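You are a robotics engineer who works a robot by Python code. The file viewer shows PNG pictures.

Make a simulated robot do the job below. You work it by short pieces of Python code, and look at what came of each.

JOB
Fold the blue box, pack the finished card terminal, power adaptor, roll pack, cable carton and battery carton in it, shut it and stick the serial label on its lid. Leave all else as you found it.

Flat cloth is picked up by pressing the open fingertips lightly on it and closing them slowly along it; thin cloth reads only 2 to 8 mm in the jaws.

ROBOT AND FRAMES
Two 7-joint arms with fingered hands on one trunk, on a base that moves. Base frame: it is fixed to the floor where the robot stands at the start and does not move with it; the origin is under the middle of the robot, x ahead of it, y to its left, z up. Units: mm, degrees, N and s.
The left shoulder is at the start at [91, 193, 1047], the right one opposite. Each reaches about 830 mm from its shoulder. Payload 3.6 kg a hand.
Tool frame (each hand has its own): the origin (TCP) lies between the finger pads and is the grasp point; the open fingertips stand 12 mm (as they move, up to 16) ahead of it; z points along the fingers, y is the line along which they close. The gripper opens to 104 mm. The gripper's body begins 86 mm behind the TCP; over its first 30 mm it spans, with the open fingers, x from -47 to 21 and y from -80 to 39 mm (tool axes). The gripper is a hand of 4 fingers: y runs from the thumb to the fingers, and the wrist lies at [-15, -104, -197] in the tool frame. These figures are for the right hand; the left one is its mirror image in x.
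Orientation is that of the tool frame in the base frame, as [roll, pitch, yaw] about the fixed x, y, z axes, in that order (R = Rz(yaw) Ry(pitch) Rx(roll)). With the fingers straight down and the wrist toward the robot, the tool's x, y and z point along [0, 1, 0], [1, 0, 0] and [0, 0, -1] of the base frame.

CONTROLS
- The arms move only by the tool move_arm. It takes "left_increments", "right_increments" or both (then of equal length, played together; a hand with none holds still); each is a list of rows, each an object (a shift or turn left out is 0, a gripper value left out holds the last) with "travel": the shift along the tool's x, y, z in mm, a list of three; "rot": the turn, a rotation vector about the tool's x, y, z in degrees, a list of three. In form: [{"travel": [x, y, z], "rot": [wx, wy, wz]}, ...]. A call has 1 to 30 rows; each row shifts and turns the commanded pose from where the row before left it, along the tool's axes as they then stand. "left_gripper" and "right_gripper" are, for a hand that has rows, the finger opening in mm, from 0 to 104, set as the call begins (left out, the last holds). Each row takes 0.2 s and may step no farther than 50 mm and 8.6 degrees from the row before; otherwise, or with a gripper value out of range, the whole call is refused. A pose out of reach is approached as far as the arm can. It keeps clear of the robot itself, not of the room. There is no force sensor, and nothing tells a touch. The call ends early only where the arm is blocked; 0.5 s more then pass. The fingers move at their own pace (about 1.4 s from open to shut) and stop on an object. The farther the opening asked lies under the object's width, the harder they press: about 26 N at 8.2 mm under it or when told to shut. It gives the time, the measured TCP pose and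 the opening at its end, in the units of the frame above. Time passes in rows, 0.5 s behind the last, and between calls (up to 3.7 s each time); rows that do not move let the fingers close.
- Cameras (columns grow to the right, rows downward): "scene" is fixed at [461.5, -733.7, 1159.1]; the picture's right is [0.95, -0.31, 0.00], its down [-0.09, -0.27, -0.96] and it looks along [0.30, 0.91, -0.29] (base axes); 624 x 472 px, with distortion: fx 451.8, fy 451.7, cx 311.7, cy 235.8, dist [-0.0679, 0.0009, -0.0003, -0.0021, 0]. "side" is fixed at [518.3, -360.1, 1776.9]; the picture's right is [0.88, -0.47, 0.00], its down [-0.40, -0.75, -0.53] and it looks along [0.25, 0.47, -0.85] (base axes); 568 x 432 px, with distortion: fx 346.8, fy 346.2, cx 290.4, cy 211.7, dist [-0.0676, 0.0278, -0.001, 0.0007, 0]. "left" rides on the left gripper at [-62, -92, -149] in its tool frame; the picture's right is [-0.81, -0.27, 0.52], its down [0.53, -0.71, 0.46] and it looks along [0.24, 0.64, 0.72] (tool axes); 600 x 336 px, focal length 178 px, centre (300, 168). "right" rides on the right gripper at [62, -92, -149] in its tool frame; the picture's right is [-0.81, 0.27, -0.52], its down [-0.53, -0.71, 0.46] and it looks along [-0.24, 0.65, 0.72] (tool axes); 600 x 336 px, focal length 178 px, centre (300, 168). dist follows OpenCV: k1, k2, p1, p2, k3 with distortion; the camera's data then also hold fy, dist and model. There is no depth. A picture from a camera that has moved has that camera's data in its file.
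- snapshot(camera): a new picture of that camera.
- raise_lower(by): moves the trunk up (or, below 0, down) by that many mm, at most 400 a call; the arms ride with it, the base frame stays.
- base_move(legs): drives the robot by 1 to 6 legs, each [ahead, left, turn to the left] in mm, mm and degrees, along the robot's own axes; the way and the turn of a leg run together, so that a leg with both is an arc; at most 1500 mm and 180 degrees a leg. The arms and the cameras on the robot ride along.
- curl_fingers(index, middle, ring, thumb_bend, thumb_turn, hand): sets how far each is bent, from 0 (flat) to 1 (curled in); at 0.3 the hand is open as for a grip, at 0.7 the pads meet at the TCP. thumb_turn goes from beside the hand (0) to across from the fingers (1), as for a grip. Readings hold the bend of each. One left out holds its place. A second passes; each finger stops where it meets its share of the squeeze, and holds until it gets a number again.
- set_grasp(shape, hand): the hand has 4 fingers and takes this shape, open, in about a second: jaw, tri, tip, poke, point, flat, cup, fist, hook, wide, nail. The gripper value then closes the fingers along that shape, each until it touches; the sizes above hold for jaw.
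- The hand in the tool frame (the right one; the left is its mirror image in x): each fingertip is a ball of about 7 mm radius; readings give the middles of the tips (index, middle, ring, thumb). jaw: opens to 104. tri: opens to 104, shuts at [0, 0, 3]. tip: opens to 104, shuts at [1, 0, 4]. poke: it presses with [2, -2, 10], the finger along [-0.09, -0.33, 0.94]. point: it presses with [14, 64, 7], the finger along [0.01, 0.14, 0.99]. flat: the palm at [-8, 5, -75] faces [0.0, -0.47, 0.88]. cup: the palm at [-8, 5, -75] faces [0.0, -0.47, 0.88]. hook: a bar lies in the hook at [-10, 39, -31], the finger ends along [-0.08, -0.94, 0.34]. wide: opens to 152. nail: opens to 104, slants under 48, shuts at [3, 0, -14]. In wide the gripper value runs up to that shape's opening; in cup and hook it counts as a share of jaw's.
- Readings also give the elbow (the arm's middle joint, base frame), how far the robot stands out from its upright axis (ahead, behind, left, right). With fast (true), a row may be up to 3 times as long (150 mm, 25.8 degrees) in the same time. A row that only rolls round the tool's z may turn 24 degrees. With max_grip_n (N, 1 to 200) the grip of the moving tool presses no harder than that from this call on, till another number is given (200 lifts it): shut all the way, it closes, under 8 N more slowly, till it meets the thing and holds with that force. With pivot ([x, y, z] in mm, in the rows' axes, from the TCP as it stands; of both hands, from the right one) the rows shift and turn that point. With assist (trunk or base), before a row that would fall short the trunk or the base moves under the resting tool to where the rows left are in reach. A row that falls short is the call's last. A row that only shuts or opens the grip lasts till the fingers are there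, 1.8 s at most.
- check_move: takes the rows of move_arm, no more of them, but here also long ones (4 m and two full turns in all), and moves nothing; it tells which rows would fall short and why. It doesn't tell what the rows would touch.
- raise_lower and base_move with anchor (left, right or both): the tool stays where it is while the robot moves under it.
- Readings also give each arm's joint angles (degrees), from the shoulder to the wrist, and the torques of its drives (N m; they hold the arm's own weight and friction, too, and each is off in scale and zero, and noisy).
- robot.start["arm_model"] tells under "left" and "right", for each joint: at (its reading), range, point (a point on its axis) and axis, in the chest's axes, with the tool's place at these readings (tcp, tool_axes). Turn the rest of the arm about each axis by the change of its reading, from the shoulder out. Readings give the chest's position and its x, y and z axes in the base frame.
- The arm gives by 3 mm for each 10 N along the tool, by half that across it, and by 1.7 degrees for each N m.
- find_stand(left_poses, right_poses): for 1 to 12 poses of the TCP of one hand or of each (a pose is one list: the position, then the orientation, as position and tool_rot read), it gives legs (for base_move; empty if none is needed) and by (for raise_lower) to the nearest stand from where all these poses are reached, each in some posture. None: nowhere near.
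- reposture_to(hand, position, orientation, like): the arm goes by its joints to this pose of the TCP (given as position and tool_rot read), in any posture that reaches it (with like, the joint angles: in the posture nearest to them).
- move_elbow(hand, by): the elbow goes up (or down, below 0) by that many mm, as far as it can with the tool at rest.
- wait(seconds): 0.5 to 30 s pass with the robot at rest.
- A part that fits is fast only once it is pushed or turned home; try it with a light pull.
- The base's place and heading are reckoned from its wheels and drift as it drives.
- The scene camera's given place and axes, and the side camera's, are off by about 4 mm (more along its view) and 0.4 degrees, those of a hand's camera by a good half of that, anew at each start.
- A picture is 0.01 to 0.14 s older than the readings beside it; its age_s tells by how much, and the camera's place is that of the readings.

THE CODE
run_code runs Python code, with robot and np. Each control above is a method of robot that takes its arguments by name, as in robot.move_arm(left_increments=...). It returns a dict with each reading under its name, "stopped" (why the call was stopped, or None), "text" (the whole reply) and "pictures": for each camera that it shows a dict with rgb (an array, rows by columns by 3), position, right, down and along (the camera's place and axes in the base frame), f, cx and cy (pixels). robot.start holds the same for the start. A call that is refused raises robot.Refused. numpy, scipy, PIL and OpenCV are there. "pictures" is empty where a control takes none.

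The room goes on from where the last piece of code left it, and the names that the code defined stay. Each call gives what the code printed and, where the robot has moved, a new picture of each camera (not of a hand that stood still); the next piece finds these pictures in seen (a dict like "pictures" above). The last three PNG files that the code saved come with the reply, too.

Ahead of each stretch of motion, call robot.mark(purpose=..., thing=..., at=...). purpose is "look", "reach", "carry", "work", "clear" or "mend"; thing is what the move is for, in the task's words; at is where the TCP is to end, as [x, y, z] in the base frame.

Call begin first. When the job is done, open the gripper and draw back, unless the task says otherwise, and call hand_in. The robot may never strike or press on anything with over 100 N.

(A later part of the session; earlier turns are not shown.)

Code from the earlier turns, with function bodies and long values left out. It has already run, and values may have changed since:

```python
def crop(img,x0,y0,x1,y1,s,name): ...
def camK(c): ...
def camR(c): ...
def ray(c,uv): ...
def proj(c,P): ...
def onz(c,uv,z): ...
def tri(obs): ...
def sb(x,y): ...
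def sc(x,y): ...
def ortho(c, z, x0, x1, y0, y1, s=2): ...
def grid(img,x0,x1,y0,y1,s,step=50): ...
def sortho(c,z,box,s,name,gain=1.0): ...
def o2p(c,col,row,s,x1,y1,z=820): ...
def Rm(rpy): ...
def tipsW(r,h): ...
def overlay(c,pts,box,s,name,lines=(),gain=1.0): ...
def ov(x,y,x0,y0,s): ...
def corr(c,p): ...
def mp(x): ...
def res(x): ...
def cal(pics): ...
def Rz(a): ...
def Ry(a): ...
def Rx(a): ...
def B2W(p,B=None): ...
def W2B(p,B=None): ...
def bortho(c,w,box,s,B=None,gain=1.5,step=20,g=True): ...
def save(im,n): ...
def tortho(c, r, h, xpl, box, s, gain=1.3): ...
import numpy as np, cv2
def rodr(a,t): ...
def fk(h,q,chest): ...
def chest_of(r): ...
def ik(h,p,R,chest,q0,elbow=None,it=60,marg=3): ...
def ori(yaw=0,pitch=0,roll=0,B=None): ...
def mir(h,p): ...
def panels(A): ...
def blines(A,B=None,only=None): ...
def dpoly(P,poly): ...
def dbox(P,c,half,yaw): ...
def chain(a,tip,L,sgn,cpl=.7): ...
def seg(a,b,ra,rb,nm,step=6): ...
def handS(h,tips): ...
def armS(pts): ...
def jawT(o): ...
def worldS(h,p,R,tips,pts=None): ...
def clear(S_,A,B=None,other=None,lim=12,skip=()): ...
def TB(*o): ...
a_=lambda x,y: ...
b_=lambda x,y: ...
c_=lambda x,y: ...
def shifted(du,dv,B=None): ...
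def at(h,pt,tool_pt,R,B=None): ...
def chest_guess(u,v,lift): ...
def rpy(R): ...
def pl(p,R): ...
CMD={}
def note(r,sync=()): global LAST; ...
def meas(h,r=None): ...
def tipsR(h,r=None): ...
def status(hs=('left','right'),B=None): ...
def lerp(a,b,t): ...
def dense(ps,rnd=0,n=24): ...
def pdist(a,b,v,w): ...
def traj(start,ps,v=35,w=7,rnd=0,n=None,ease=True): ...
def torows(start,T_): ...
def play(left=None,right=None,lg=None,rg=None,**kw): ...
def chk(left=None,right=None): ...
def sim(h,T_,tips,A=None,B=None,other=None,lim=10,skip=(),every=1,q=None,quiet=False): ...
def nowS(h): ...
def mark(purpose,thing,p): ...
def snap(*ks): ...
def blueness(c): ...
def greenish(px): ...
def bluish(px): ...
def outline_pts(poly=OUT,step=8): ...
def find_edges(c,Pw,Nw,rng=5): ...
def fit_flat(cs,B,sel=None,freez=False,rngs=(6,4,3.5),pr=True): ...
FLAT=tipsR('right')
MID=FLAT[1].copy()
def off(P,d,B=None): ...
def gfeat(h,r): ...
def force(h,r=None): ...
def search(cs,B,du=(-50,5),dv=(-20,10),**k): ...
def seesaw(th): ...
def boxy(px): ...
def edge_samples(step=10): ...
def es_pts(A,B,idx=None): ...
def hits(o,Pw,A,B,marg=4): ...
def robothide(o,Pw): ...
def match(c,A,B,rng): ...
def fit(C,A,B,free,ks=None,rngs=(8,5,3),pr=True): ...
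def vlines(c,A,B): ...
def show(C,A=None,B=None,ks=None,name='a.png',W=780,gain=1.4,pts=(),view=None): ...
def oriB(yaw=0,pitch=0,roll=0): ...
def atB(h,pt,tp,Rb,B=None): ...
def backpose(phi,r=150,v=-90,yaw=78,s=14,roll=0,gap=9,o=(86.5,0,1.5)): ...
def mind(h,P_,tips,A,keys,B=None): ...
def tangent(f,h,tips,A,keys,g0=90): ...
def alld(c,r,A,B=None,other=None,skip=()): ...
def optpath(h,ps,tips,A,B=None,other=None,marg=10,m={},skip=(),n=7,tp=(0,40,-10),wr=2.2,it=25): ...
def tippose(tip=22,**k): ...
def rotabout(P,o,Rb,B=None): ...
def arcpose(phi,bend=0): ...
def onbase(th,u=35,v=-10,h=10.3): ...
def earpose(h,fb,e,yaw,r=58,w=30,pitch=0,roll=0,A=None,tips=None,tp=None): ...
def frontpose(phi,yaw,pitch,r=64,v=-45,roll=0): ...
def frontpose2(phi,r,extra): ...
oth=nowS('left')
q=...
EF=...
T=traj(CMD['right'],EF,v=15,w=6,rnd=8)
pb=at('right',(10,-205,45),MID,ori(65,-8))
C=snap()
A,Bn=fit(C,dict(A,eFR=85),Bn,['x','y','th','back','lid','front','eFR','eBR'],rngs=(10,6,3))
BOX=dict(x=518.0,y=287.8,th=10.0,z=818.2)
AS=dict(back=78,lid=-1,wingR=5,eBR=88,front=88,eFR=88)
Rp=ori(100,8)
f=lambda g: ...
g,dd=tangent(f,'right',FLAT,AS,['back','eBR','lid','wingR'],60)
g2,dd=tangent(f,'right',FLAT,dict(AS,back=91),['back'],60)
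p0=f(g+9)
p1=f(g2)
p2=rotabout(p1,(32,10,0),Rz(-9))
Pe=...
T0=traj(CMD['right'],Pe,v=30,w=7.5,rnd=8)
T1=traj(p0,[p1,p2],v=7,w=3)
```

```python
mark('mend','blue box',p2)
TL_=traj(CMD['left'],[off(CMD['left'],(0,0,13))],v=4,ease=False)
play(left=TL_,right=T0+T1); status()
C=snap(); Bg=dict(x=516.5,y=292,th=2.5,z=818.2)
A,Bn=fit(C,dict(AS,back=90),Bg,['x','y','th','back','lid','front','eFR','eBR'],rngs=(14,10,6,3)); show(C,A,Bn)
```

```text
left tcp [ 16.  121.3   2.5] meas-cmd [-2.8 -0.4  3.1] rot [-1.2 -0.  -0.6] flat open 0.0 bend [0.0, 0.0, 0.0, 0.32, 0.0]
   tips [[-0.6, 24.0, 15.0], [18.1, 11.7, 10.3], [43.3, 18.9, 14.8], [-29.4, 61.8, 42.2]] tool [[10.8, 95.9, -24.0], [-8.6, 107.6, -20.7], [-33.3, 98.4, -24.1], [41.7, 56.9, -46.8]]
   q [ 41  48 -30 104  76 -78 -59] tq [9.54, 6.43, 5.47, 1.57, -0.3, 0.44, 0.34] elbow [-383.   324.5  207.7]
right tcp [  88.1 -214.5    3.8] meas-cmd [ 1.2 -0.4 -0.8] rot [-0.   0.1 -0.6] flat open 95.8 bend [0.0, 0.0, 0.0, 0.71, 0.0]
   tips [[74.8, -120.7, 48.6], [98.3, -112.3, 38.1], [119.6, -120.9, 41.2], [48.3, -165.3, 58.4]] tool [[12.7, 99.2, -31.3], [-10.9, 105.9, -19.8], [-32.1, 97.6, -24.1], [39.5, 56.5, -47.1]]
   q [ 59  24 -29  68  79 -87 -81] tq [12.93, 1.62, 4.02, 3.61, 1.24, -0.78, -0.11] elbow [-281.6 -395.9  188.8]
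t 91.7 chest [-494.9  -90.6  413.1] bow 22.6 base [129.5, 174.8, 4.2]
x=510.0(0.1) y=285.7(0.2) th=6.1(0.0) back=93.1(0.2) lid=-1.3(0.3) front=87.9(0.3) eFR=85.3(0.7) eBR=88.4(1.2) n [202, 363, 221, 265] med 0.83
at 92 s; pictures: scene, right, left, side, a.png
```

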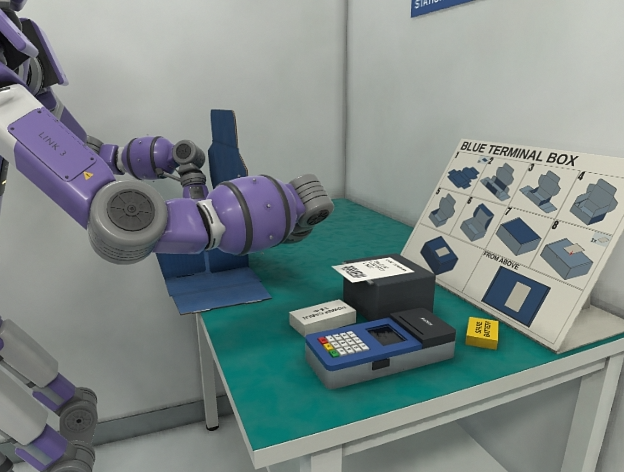

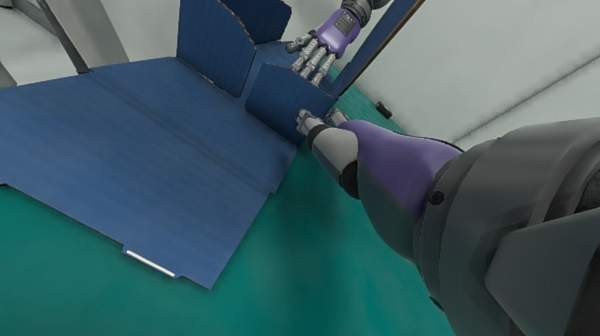

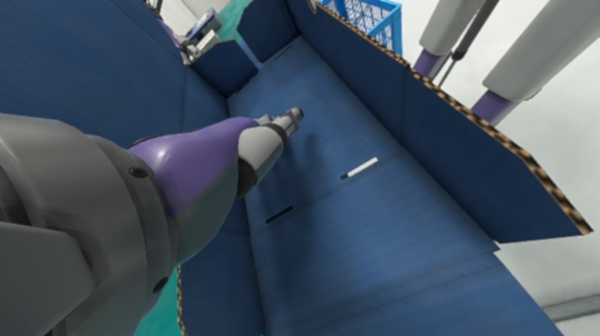

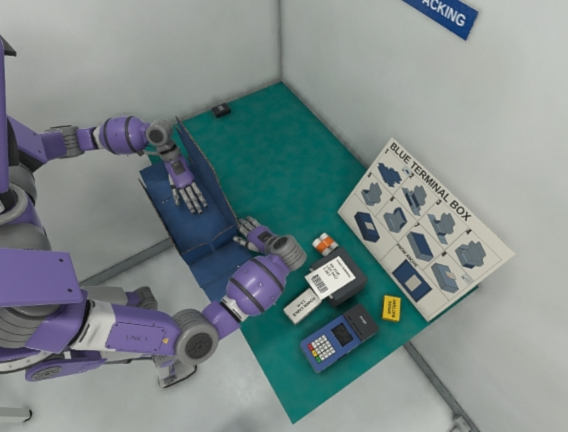

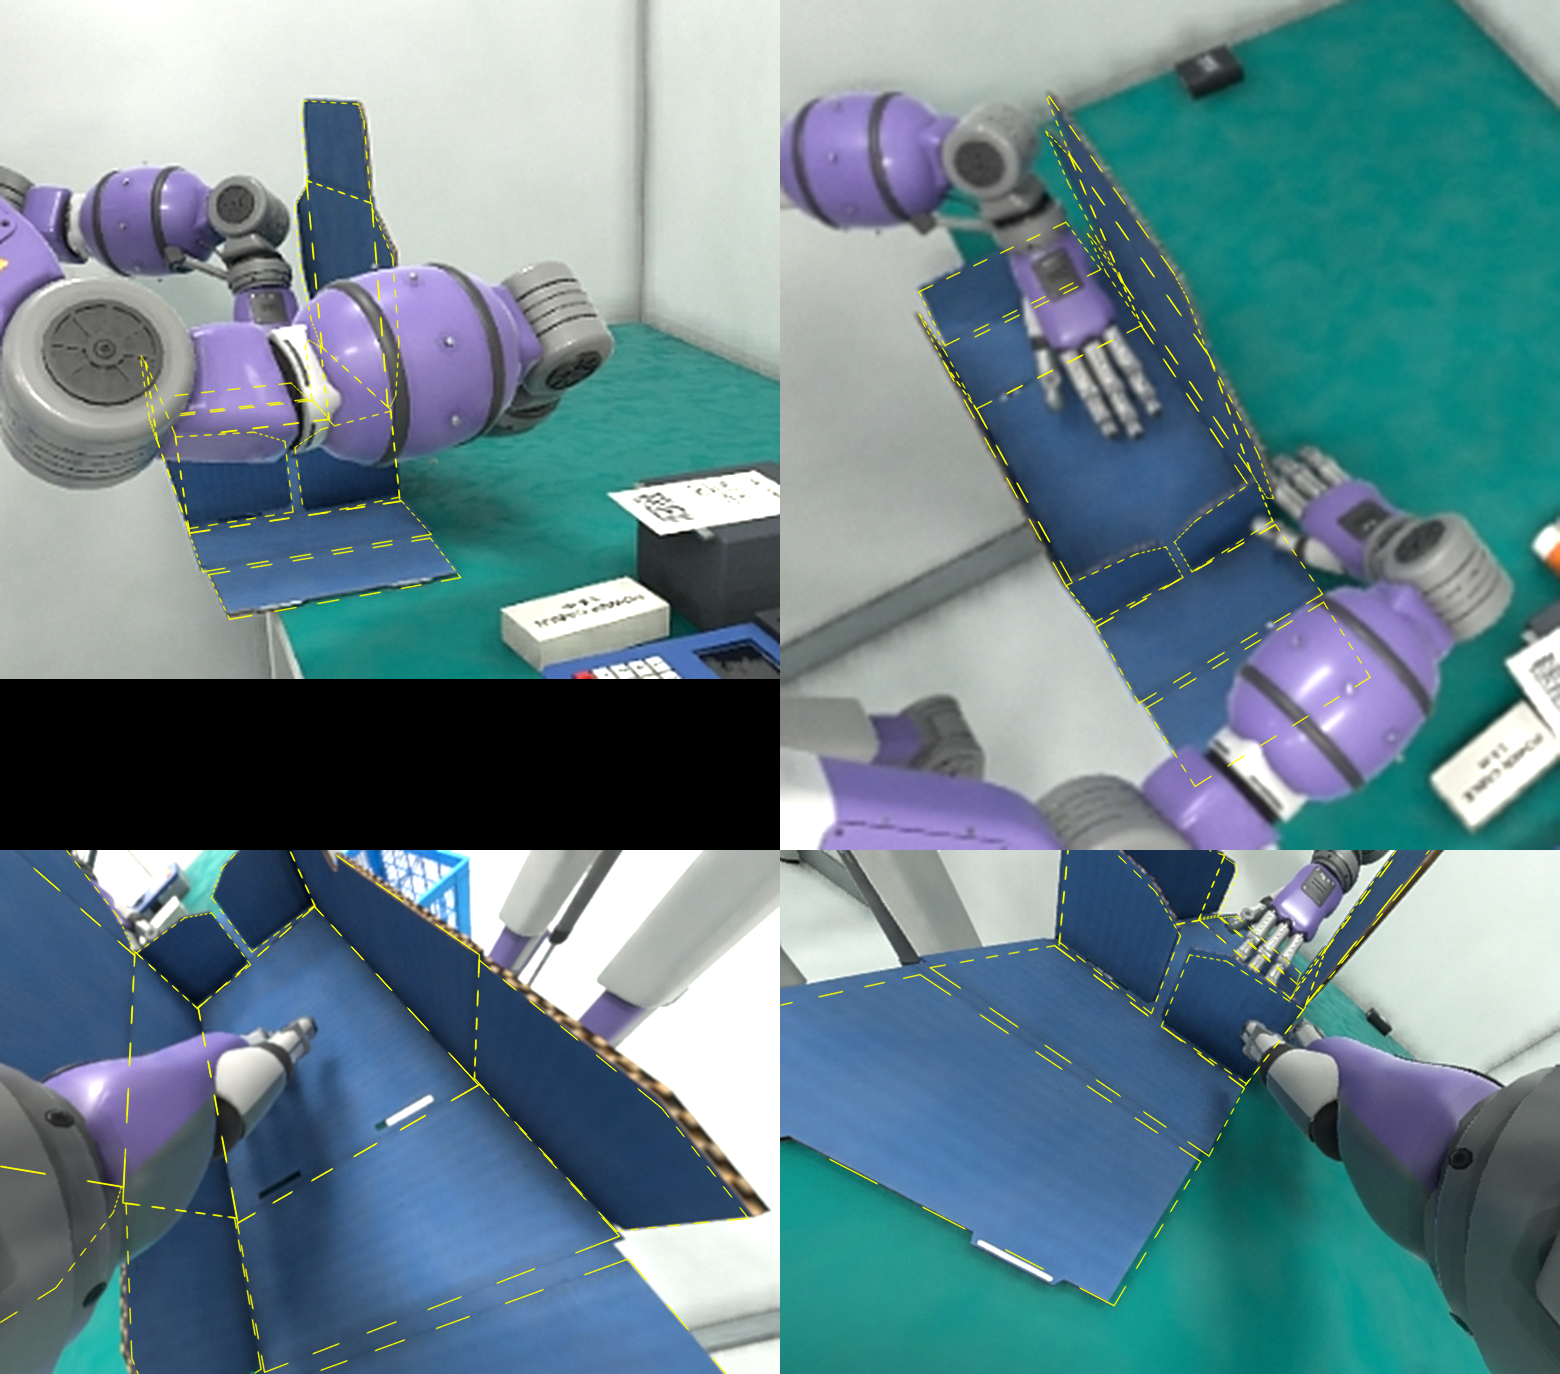

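```python
BOX=dict(x=510.0,y=286.0,th=6.1,z=818.2); AS=dict(back=86,lid=-1,wingR=5,eBR=88,front=88,eFR=87)
def sidepose(h,sig,rho,u,ri,yaw,pitch,roll=0,tips=None,tp=None,A=None):
    s=1 if h=='left' else -1; n_='L' if s>0 else 'R'; A=dict(A or AS); A['side'+n_]=sig; A['roll'+n_]=rho
    pl=panels(A)['inner'+n_]; o=(pl[0]+pl[3])/2; d=(pl[1]+pl[2])/2-o; d/=np.linalg.norm(d)
    n=np.array([0,s*d[2],-s*d[1]])
    f=lambda g:at(h,o+d*ri+n*g+[u,0,0],MID if tp is None else tp,ori(-s*yaw,pitch,-s*roll))
    g,dd=tangent(f,h,FLAT if tips is None else tips,A,['inner'+n_,'side'+n_],60)
    return f(g),A,dd
SW=[(-6,0,-73,30,58,42,5),(4,0,-72,30,58,40,5),(14,0,-62,30,62,36,3),(30,0,-42,30,70,28,0),(50,0,-28,32,78,24,0),(70,0,-20,36,82,22,0),(89,0,-18,44,84,20,0),(91,25,-18,52,84,16,0),(91,50,-18,55,84,12,0),(91,75,-18,55,84,6,0),(91,100,-18,55,84,0,0)]
q=None;oth=nowS('left');SP=[]
for a in SW:
    P_,A_,dd=sidepose('right',*a); SP.append(P_); print(a[:2],W2B(P_[0]+P_[1]@MID),end=' '); q=sim('right',[P_],FLAT,A_,q=q,other=oth,lim=14)
pr0=off(CMD['right'],(14,-4,0))
Pe=optpath('right',[pr0,at('right',(100,-185,48),MID,ori(88,5)),at('right',(-40,-250,45),MID,ori(65,20)),at('right',(-115,-265,5),MID,ori(58,38,4)),SP[0]],FLAT,AS,marg=10,m=dict(label=20,printer=15,table=6),n=10)
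T0=traj(CMD['right'],[pr0]+Pe,v=32,w=7.5,rnd=8); sim('right',T0,FLAT,AS,lim=14,every=2); chk(right=T0+SP[1:])
```

```text
(-6, 0) [ -73.  -248.3  -20.5] 0 e0 [  -2   27    6   78  122  -71 -115] innerR/middle2:0 table/ring3:4
(4, 0) [ -72.  -250.3    0.9] 0 e0 [  -6   27   10   86  118  -69 -109] innerR/middle3:0 table/ring3:3
(14, 0) [ -62.  -248.7   21.3] 0 e0 [  -4   27   15   92  109  -74 -100] innerR/middle3:0 table/ring3:12
(30, 0) [ -42.  -238.7   52.6] 0 e0 [  4  28  18 101  96 -83 -88] innerR/middle3:0
(50, 0) [ -28.  -216.1   87.4] 0 e0 [ 13  30  14 104  92 -90 -79] innerR/middle3:0
(70, 0) [ -20.  -183.1  114.5] 0 e0 [ 19  31   9 109  91 -92 -71] innerR/middle3:0
(89, 0) [ -18.  -143.6  132.8] 0 e0 [ 23  30   3 114  87 -91 -63] innerR/middle3:0
(91, 25) [ -18.  -114.6  139.4] 0 e0 [ 26  30  -2 120  82 -91 -55] innerR/middle3:0
(91, 50) [-18.  -90.9 129.8] 0 e0 [ 29  28  -7 122  76 -92 -50] innerR/middle3:0
(91, 75) [-18.  -75.5 109.4] 0 e0 [ 31  26 -12 123  68 -95 -46] innerR/middle3:0
(91, 100) [-18.  -70.   84.6] 0 e0 [ 33  24 -16 123  61 -98 -44] innerR/middle3:0
0 e0 [ 60  20 -22  63  74 -91 -85] back/index3:4 eBR/index3:5
2 e0 [ 49  26 -13  69  83 -90 -92] 
4 e0 [ 33  30  -3  80  91 -87 -97] 
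6 e0 [  17   30    5   87   98  -85 -105] table/thumb1:12 innerR/thumb2:12
8 e0 [   4   28   11   87  107  -83 -117] innerR/middle3:13
10 e0 [  -3   27   10   81  117  -80 -127] innerR/ring3:11
12 e0 [  -2   28    6   78  122  -72 -118] innerR/middle3:11 table/ring3:12
13 e0 [  -2   28    5   78  123  -70 -116] table/ring3:4 innerR/middle3:13
right check: every row is in reach
right fingertips at the last pose, as now bent (base frame): [[477.0, 207.0, 915.0], [501.0, 214.0, 904.0], [522.0, 206.0, 908.0], [450.0, 164.0, 931.0]]
at 92 s; pictures: scene, side
```

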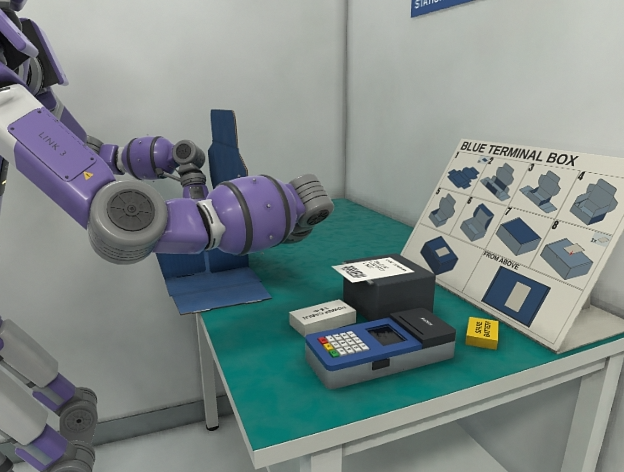

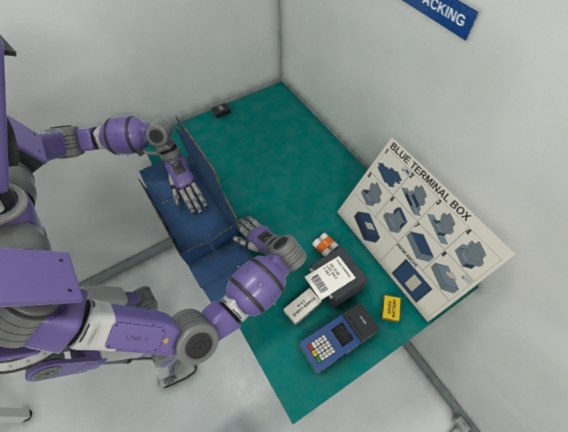

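```python
SW[0]=(-6,0,-75,30,54,42,5); SW[1]=(4,0,-74,30,54,40,5); SW[2]=(14,0,-64,30,60,36,3)
SP=[sidepose('right',*a)[0] for a in SW]
T0=traj(CMD['right'],[pr0]+Pe[:-1]+[SP[0]],v=32,w=7.5,rnd=8); sim('right',T0,FLAT,AS,lim=9,quiet=True)
TL_=[CMD['left']]*2+traj(CMD['left'],[off(CMD['left'],(0,0,-14))],v=4,ease=False)
mark('reach','blue box',SP[0]); play(left=TL_,right=T0); status()
C=snap(); A,Bn=fit(C,AS,BOX,['x','y','th','back','lid','front','eFR','eBR','wingR'],rngs=(10,6,3)); show(C,A,Bn)
```

```text
0 e0 [ 60  20 -22  63  74 -91 -85] back/index3:4 eBR/index3:5
11 e0 [  -3   27    9   79  119  -78 -126] innerR/ring3:8
12 e0 [  -4   28    7   79  122  -73 -123] innerR/ring3:8
14 e0 [  -6   28    4   81  127  -65 -118] table/ring3:7
left tcp [ 17.  120.8  -4.8] meas-cmd [-1.6 -2.8  9.8] rot [-4.3 -0.9 -0.8] flat open 96.2 bend [0.0, 0.0, 0.01, 0.32, 0.0]
   tips [[5.2, 23.2, 12.2], [28.2, 13.0, 8.6], [49.4, 23.2, 13.5], [-25.0, 60.8, 37.6]] tool [[12.1, 96.2, -23.4], [-10.8, 106.8, -20.2], [-32.1, 96.4, -24.1], [41.7, 56.9, -46.8]]
   q [ 40  48 -29 102  79 -75 -63] tq [4.41, 7.09, 1.67, -1.26, -2.83, -0.13, 0.47] elbow [-387.4  322.6  202.2]
right tcp [-127.8 -291.  -104. ] meas-cmd [ 0.4  0.6 -0.1] rot [ 0.  -0.   0.2] flat open 95.8 bend [0.0, 0.0, 0.0, 0.71, 0.0]
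   tips [[-100.3, -244.0, -20.0], [-74.7, -248.6, -19.7], [-63.0, -268.2, -23.9], [-148.5, -263.2, -28.0]] tool [[12.4, 96.0, -25.6], [-10.9, 105.9, -19.8], [-32.1, 97.6, -24.1], [39.5, 56.5, -47.1]]
   q [  -5   22   12   80  118  -70 -114] tq [-0.98, 4.64, 2.69, 3.41, 0.8, -0.69, 0.02] elbow [-583.4 -405.5  139.6]
t 95.9 chest [-496.3  -91.   413.7] bow 22.5 base [129.5, 174.8, 4.2]
x=510.3(0.1) y=285.3(0.2) th=6.0(0.0) back=85.4(0.5) lid=-0.0(0.7) front=87.2(0.2) eFR=84.3(1.3) eBR=87.1(1.5) wingR=5.3(0.6) n [387, 394, 215, 213] med 0.82
at 96 s; pictures: scene, right, left, side, a.png
```

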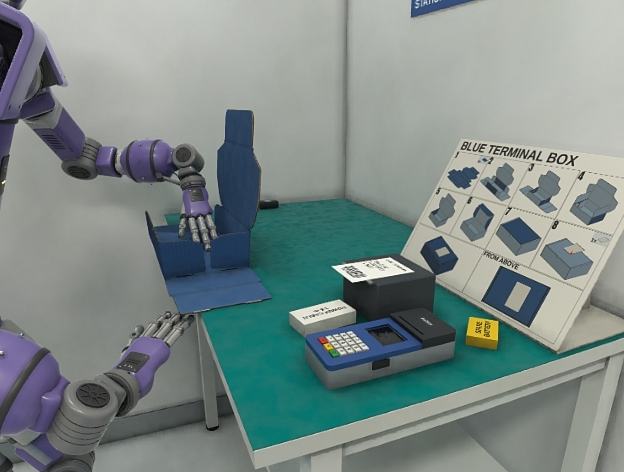

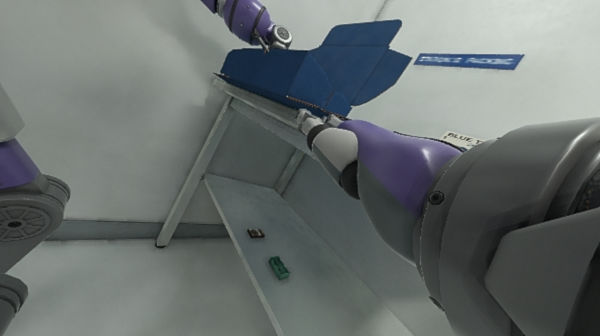

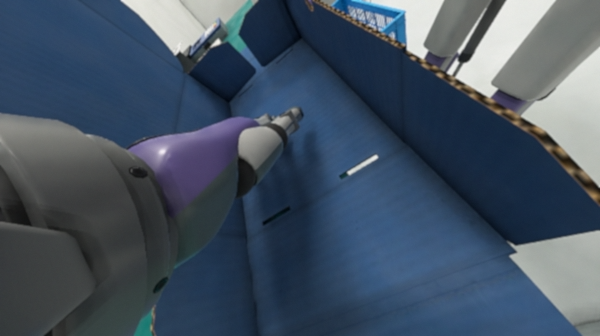

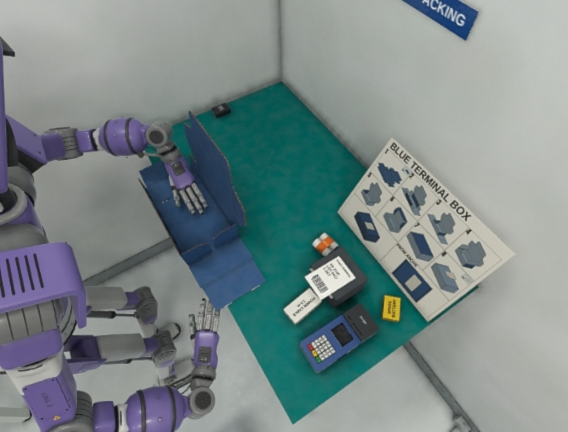

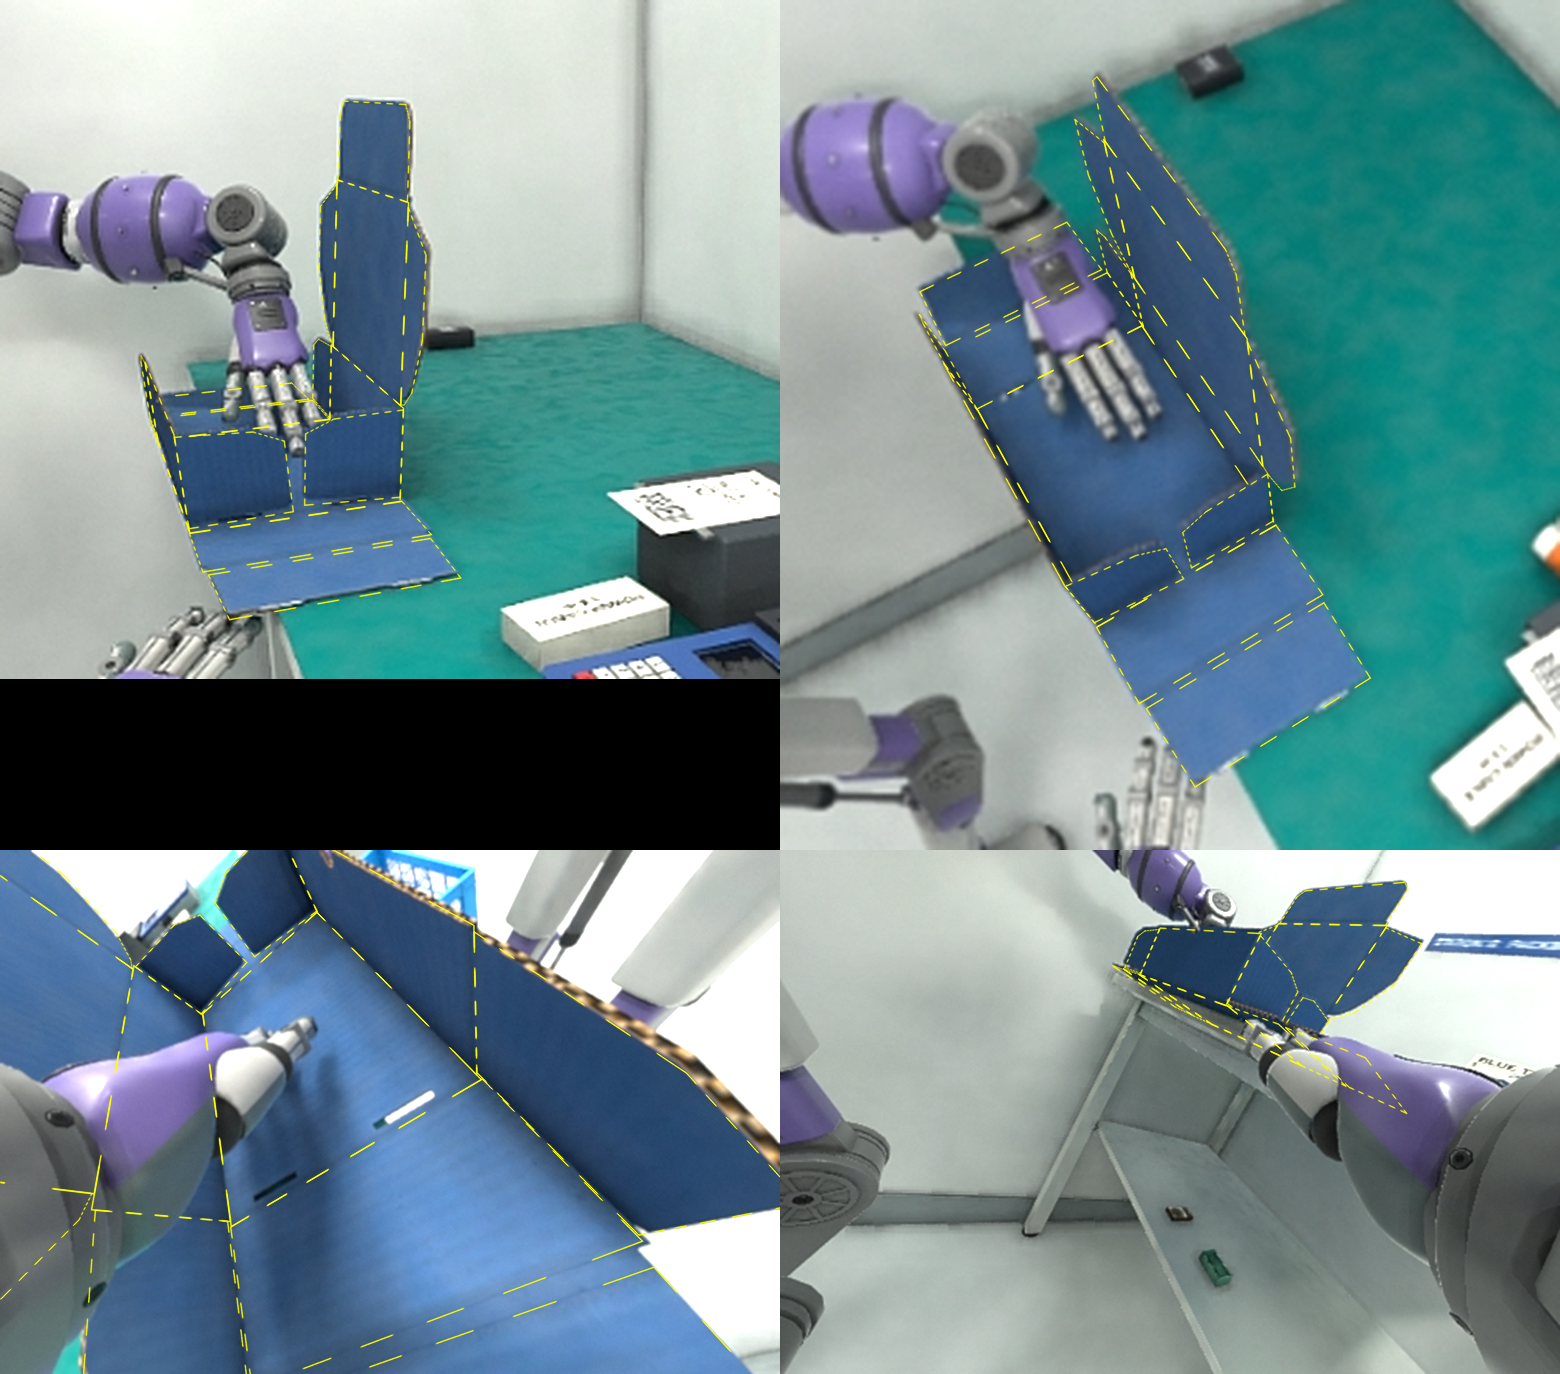

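```python
AS=dict(back=85.4,lid=0,wingR=5,eBR=87,front=87.2,eFR=85)
T=traj(CMD['right'],SP[1:7],v=16,w=6,rnd=8)
mark('work','blue box',SP[-1]); play(right=T); status()
C=snap(); A,Bn=fit(C,dict(AS,sideR=87,rollR=4,eFR=88,eBR=88),BOX,['x','y','th','back','lid','front','sideR','rollR'],rngs=(10,6,3)); show(C,A,Bn)
```

```text
left tcp [ 17.4 118.8  -4.1] meas-cmd [-1.2 -4.8 10.5] rot [-4.3 -1.  -0.7] flat open 96.2 bend [0.0, 0.0, 0.01, 0.32, 0.0]
   tips [[5.7, 21.2, 12.9], [28.4, 12.1, 7.1], [49.9, 21.3, 14.2], [-24.5, 58.7, 38.3]] tool [[12.1, 96.2, -23.4], [-10.4, 105.9, -17.9], [-32.1, 96.4, -24.1], [41.7, 56.9, -46.8]]
   q [ 40  48 -29 102  79 -75 -63] tq [3.8, 8.15, 2.16, -1.83, -2.95, -0.23, 0.42] elbow [-387.4  322.6  202.2]
right tcp [ -37.5 -235.2   78.2] meas-cmd [ 0.5  0.1 -0.7] rot [-0.  -0.3 -0.3] flat open 95.8 bend [0.01, 0.0, 0.0, 0.71, 0.0]
   tips [[-41.2, -152.9, 135.0], [-16.8, -142.5, 138.9], [3.3, -155.8, 134.4], [-73.0, -194.1, 141.6]] tool [[12.4, 96.0, -25.6], [-10.7, 109.5, -24.7], [-32.1, 97.6, -24.1], [39.5, 56.5, -47.1]]
   q [ 24  46 -10 114  97 -73 -64] tq [5.71, 5.96, 5.35, 2.5, 0.86, 0.3, -0.02] elbow [-445.1 -506.4  189.8]
t 99.8 chest [-496.4  -91.1  413.9] bow 22.5 base [129.5, 174.8, 4.2]
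x=509.1(0.2) y=286.1(0.2) th=5.9(0.1) back=86.0(0.4) lid=-1.1(0.6) front=88.8(0.2) sideR=82.8(1.9) rollR=15.0(4.3) n [142, 316, 227, 220] med 0.70
at 100 s; pictures: scene, right, side, a.png
```

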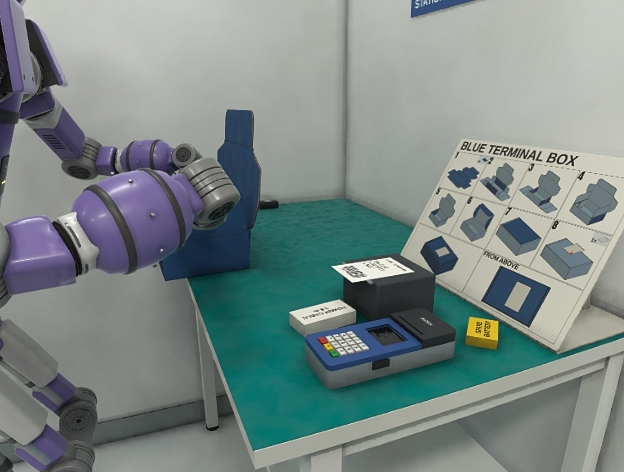

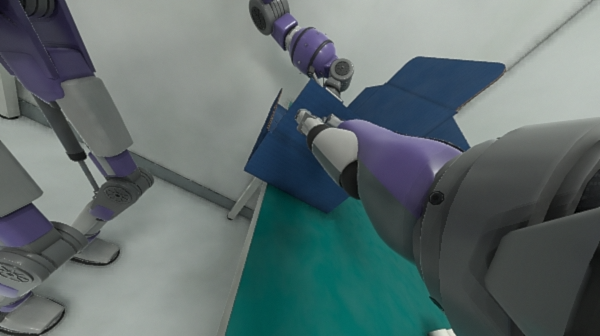

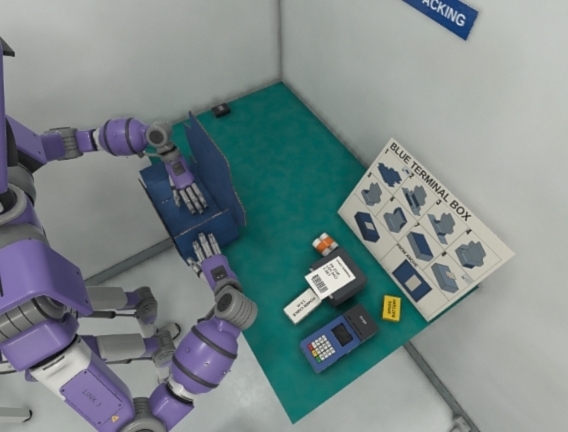

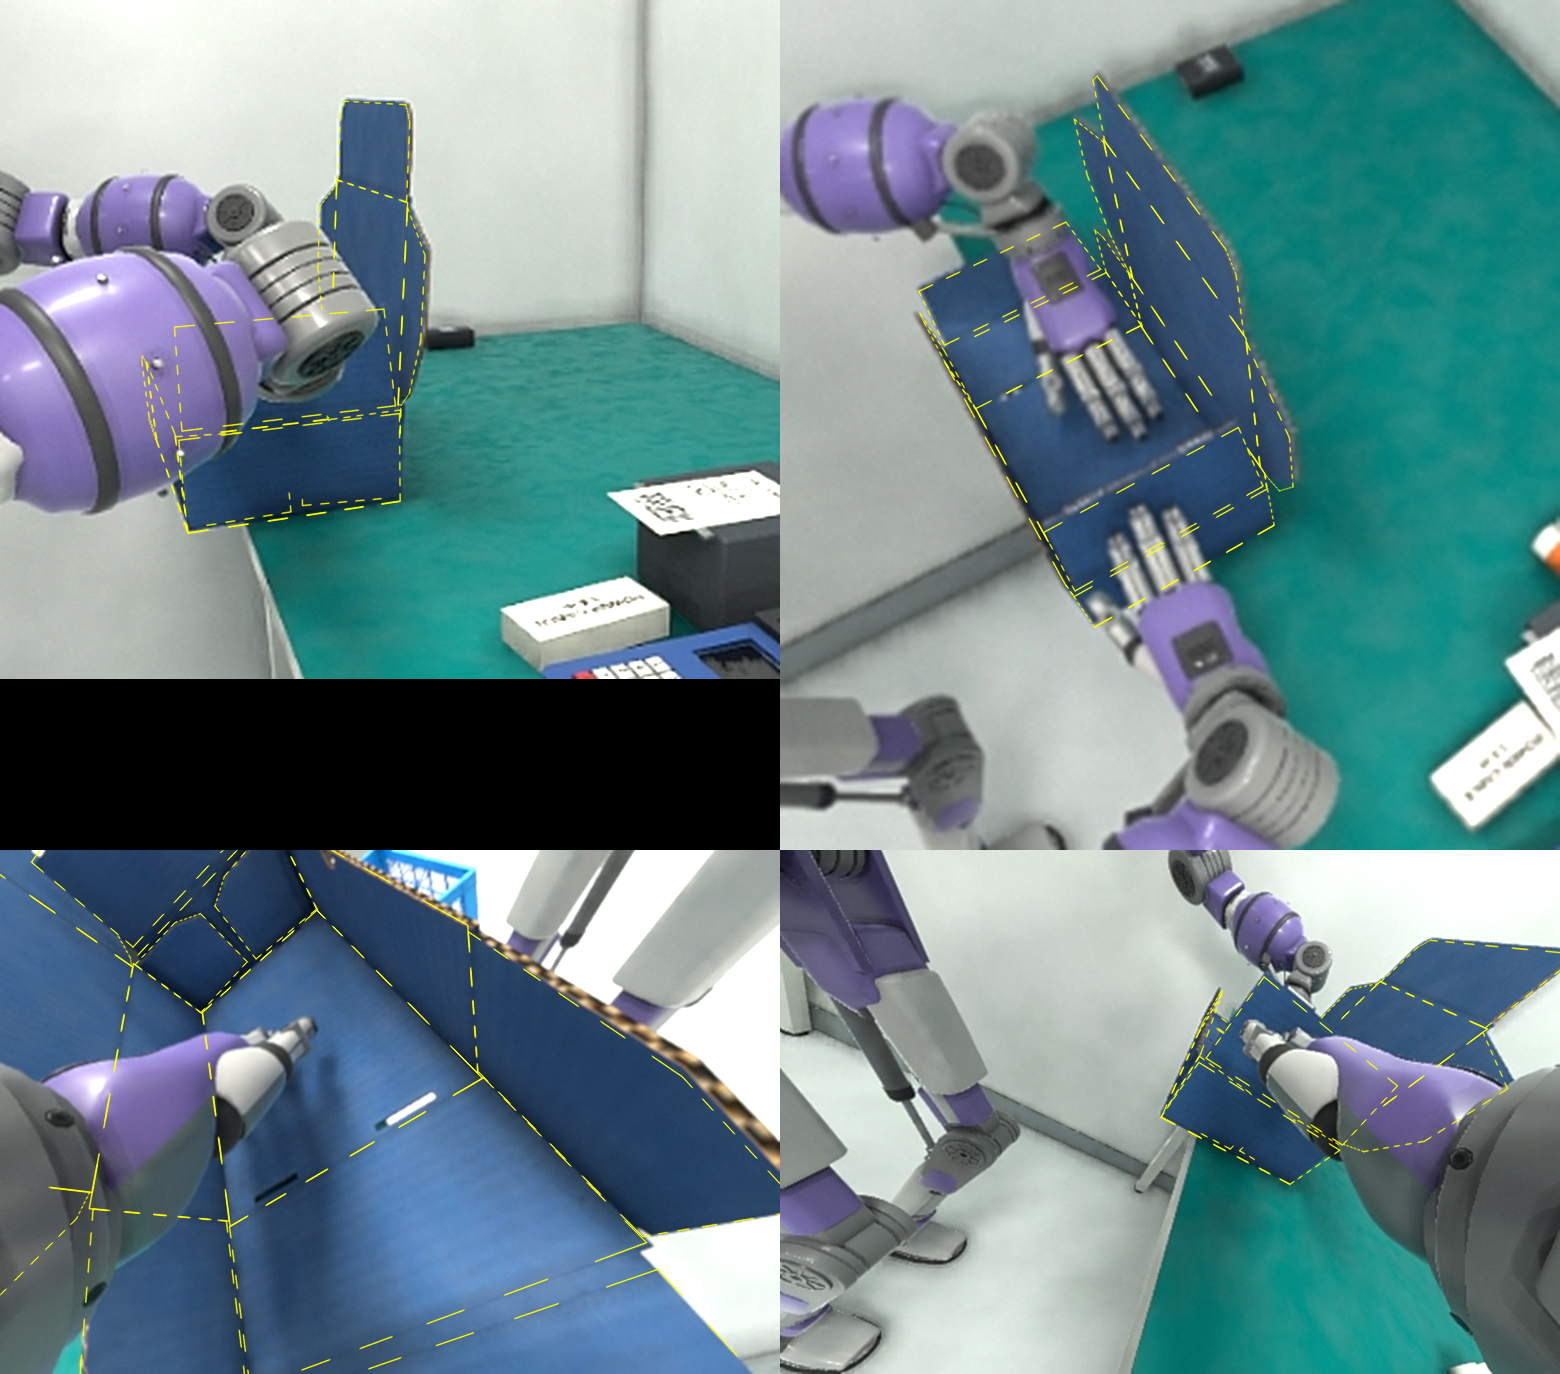

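```python
BOX=dict(x=509.6,y=286.2,th=5.95,z=818.2); AS=dict(back=86,lid=-1,wingR=5,eBR=89,front=88.5,eFR=89)
SW2=[(91,22,-12,46,86,14,0),(91,48,-8,50,88,8,0),(91,75,-6,52,90,2,0),(91,104,-6,52,90,-3,0)]
SP2=[off(sidepose('right',*a)[0],(0,0,-4)) for a in SW2]
T=traj(CMD['right'],SP2,v=12,w=5,rnd=8); chk(right=T)
mark('work','blue box',SP2[-1]); play(right=T); status()
C=snap(); A,Bn=fit(C,dict(AS,sideR=89,rollR=100),BOX,['x','y','th','back','lid','front','sideR','rollR'],rngs=(10,6,3)); show(C,A,Bn); show(C,None,name='b.png',gain=1.9)
```

```text
right check: every row is in reach
right fingertips at the last pose, as now bent (base frame): [[490.0, 201.0, 902.0], [512.0, 216.0, 901.0], [534.0, 207.0, 901.0], [466.0, 159.0, 926.0]]
left tcp [ 17.4 118.9  -4.2] meas-cmd [-1.2 -4.5 10.4] rot [-4.3 -1.  -0.7] flat open 96.2 bend [0.0, 0.0, 0.01, 0.32, 0.0]
   tips [[6.0, 21.3, 12.8], [29.2, 11.2, 8.6], [50.2, 21.5, 14.1], [-24.4, 58.7, 38.2]] tool [[12.1, 96.2, -23.4], [-10.9, 106.8, -19.6], [-32.1, 96.4, -24.1], [41.7, 56.9, -46.8]]
   q [ 40  48 -29 102  79 -75 -63] tq [4.2, 7.59, 1.5, -1.54, -3.01, -0.24, 0.47] elbow [-387.4  322.6  202.2]
right tcp [ -16.8 -180.    65.7] meas-cmd [-0.5 -0.1  1.6] rot [ 0.4 -0.3 -0. ] flat open 95.8 bend [0.0, 0.0, 0.0, 0.71, 0.0]
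   tips [[-29.2, -83.0, 86.9], [-4.8, -70.7, 82.8], [15.3, -81.5, 85.5], [-56.4, -121.4, 110.0]] tool [[12.4, 96.0, -25.6], [-11.9, 108.5, -22.0], [-32.1, 97.6, -24.1], [39.5, 56.5, -47.1]]
   q [ 47  38 -34 116  72 -86 -43] tq [7.67, 3.2, 5.18, 2.46, 0.06, 0.13, 0.0] elbow [-348.5 -462.3  182.6]
t 101.9 chest [-496.5  -91.1  413.9] bow 22.5 base [129.5, 174.8, 4.2]
x=510.0(0.2) y=285.2(0.2) th=6.0(0.1) back=86.1(0.5) lid=-0.8(0.7) front=88.1(0.2) sideR=96.9(0.7) rollR=93.4(1.0) n [216, 304, 188, 194] med 0.79
at 102 s; pictures: scene, right, side, a.png, b.png
```

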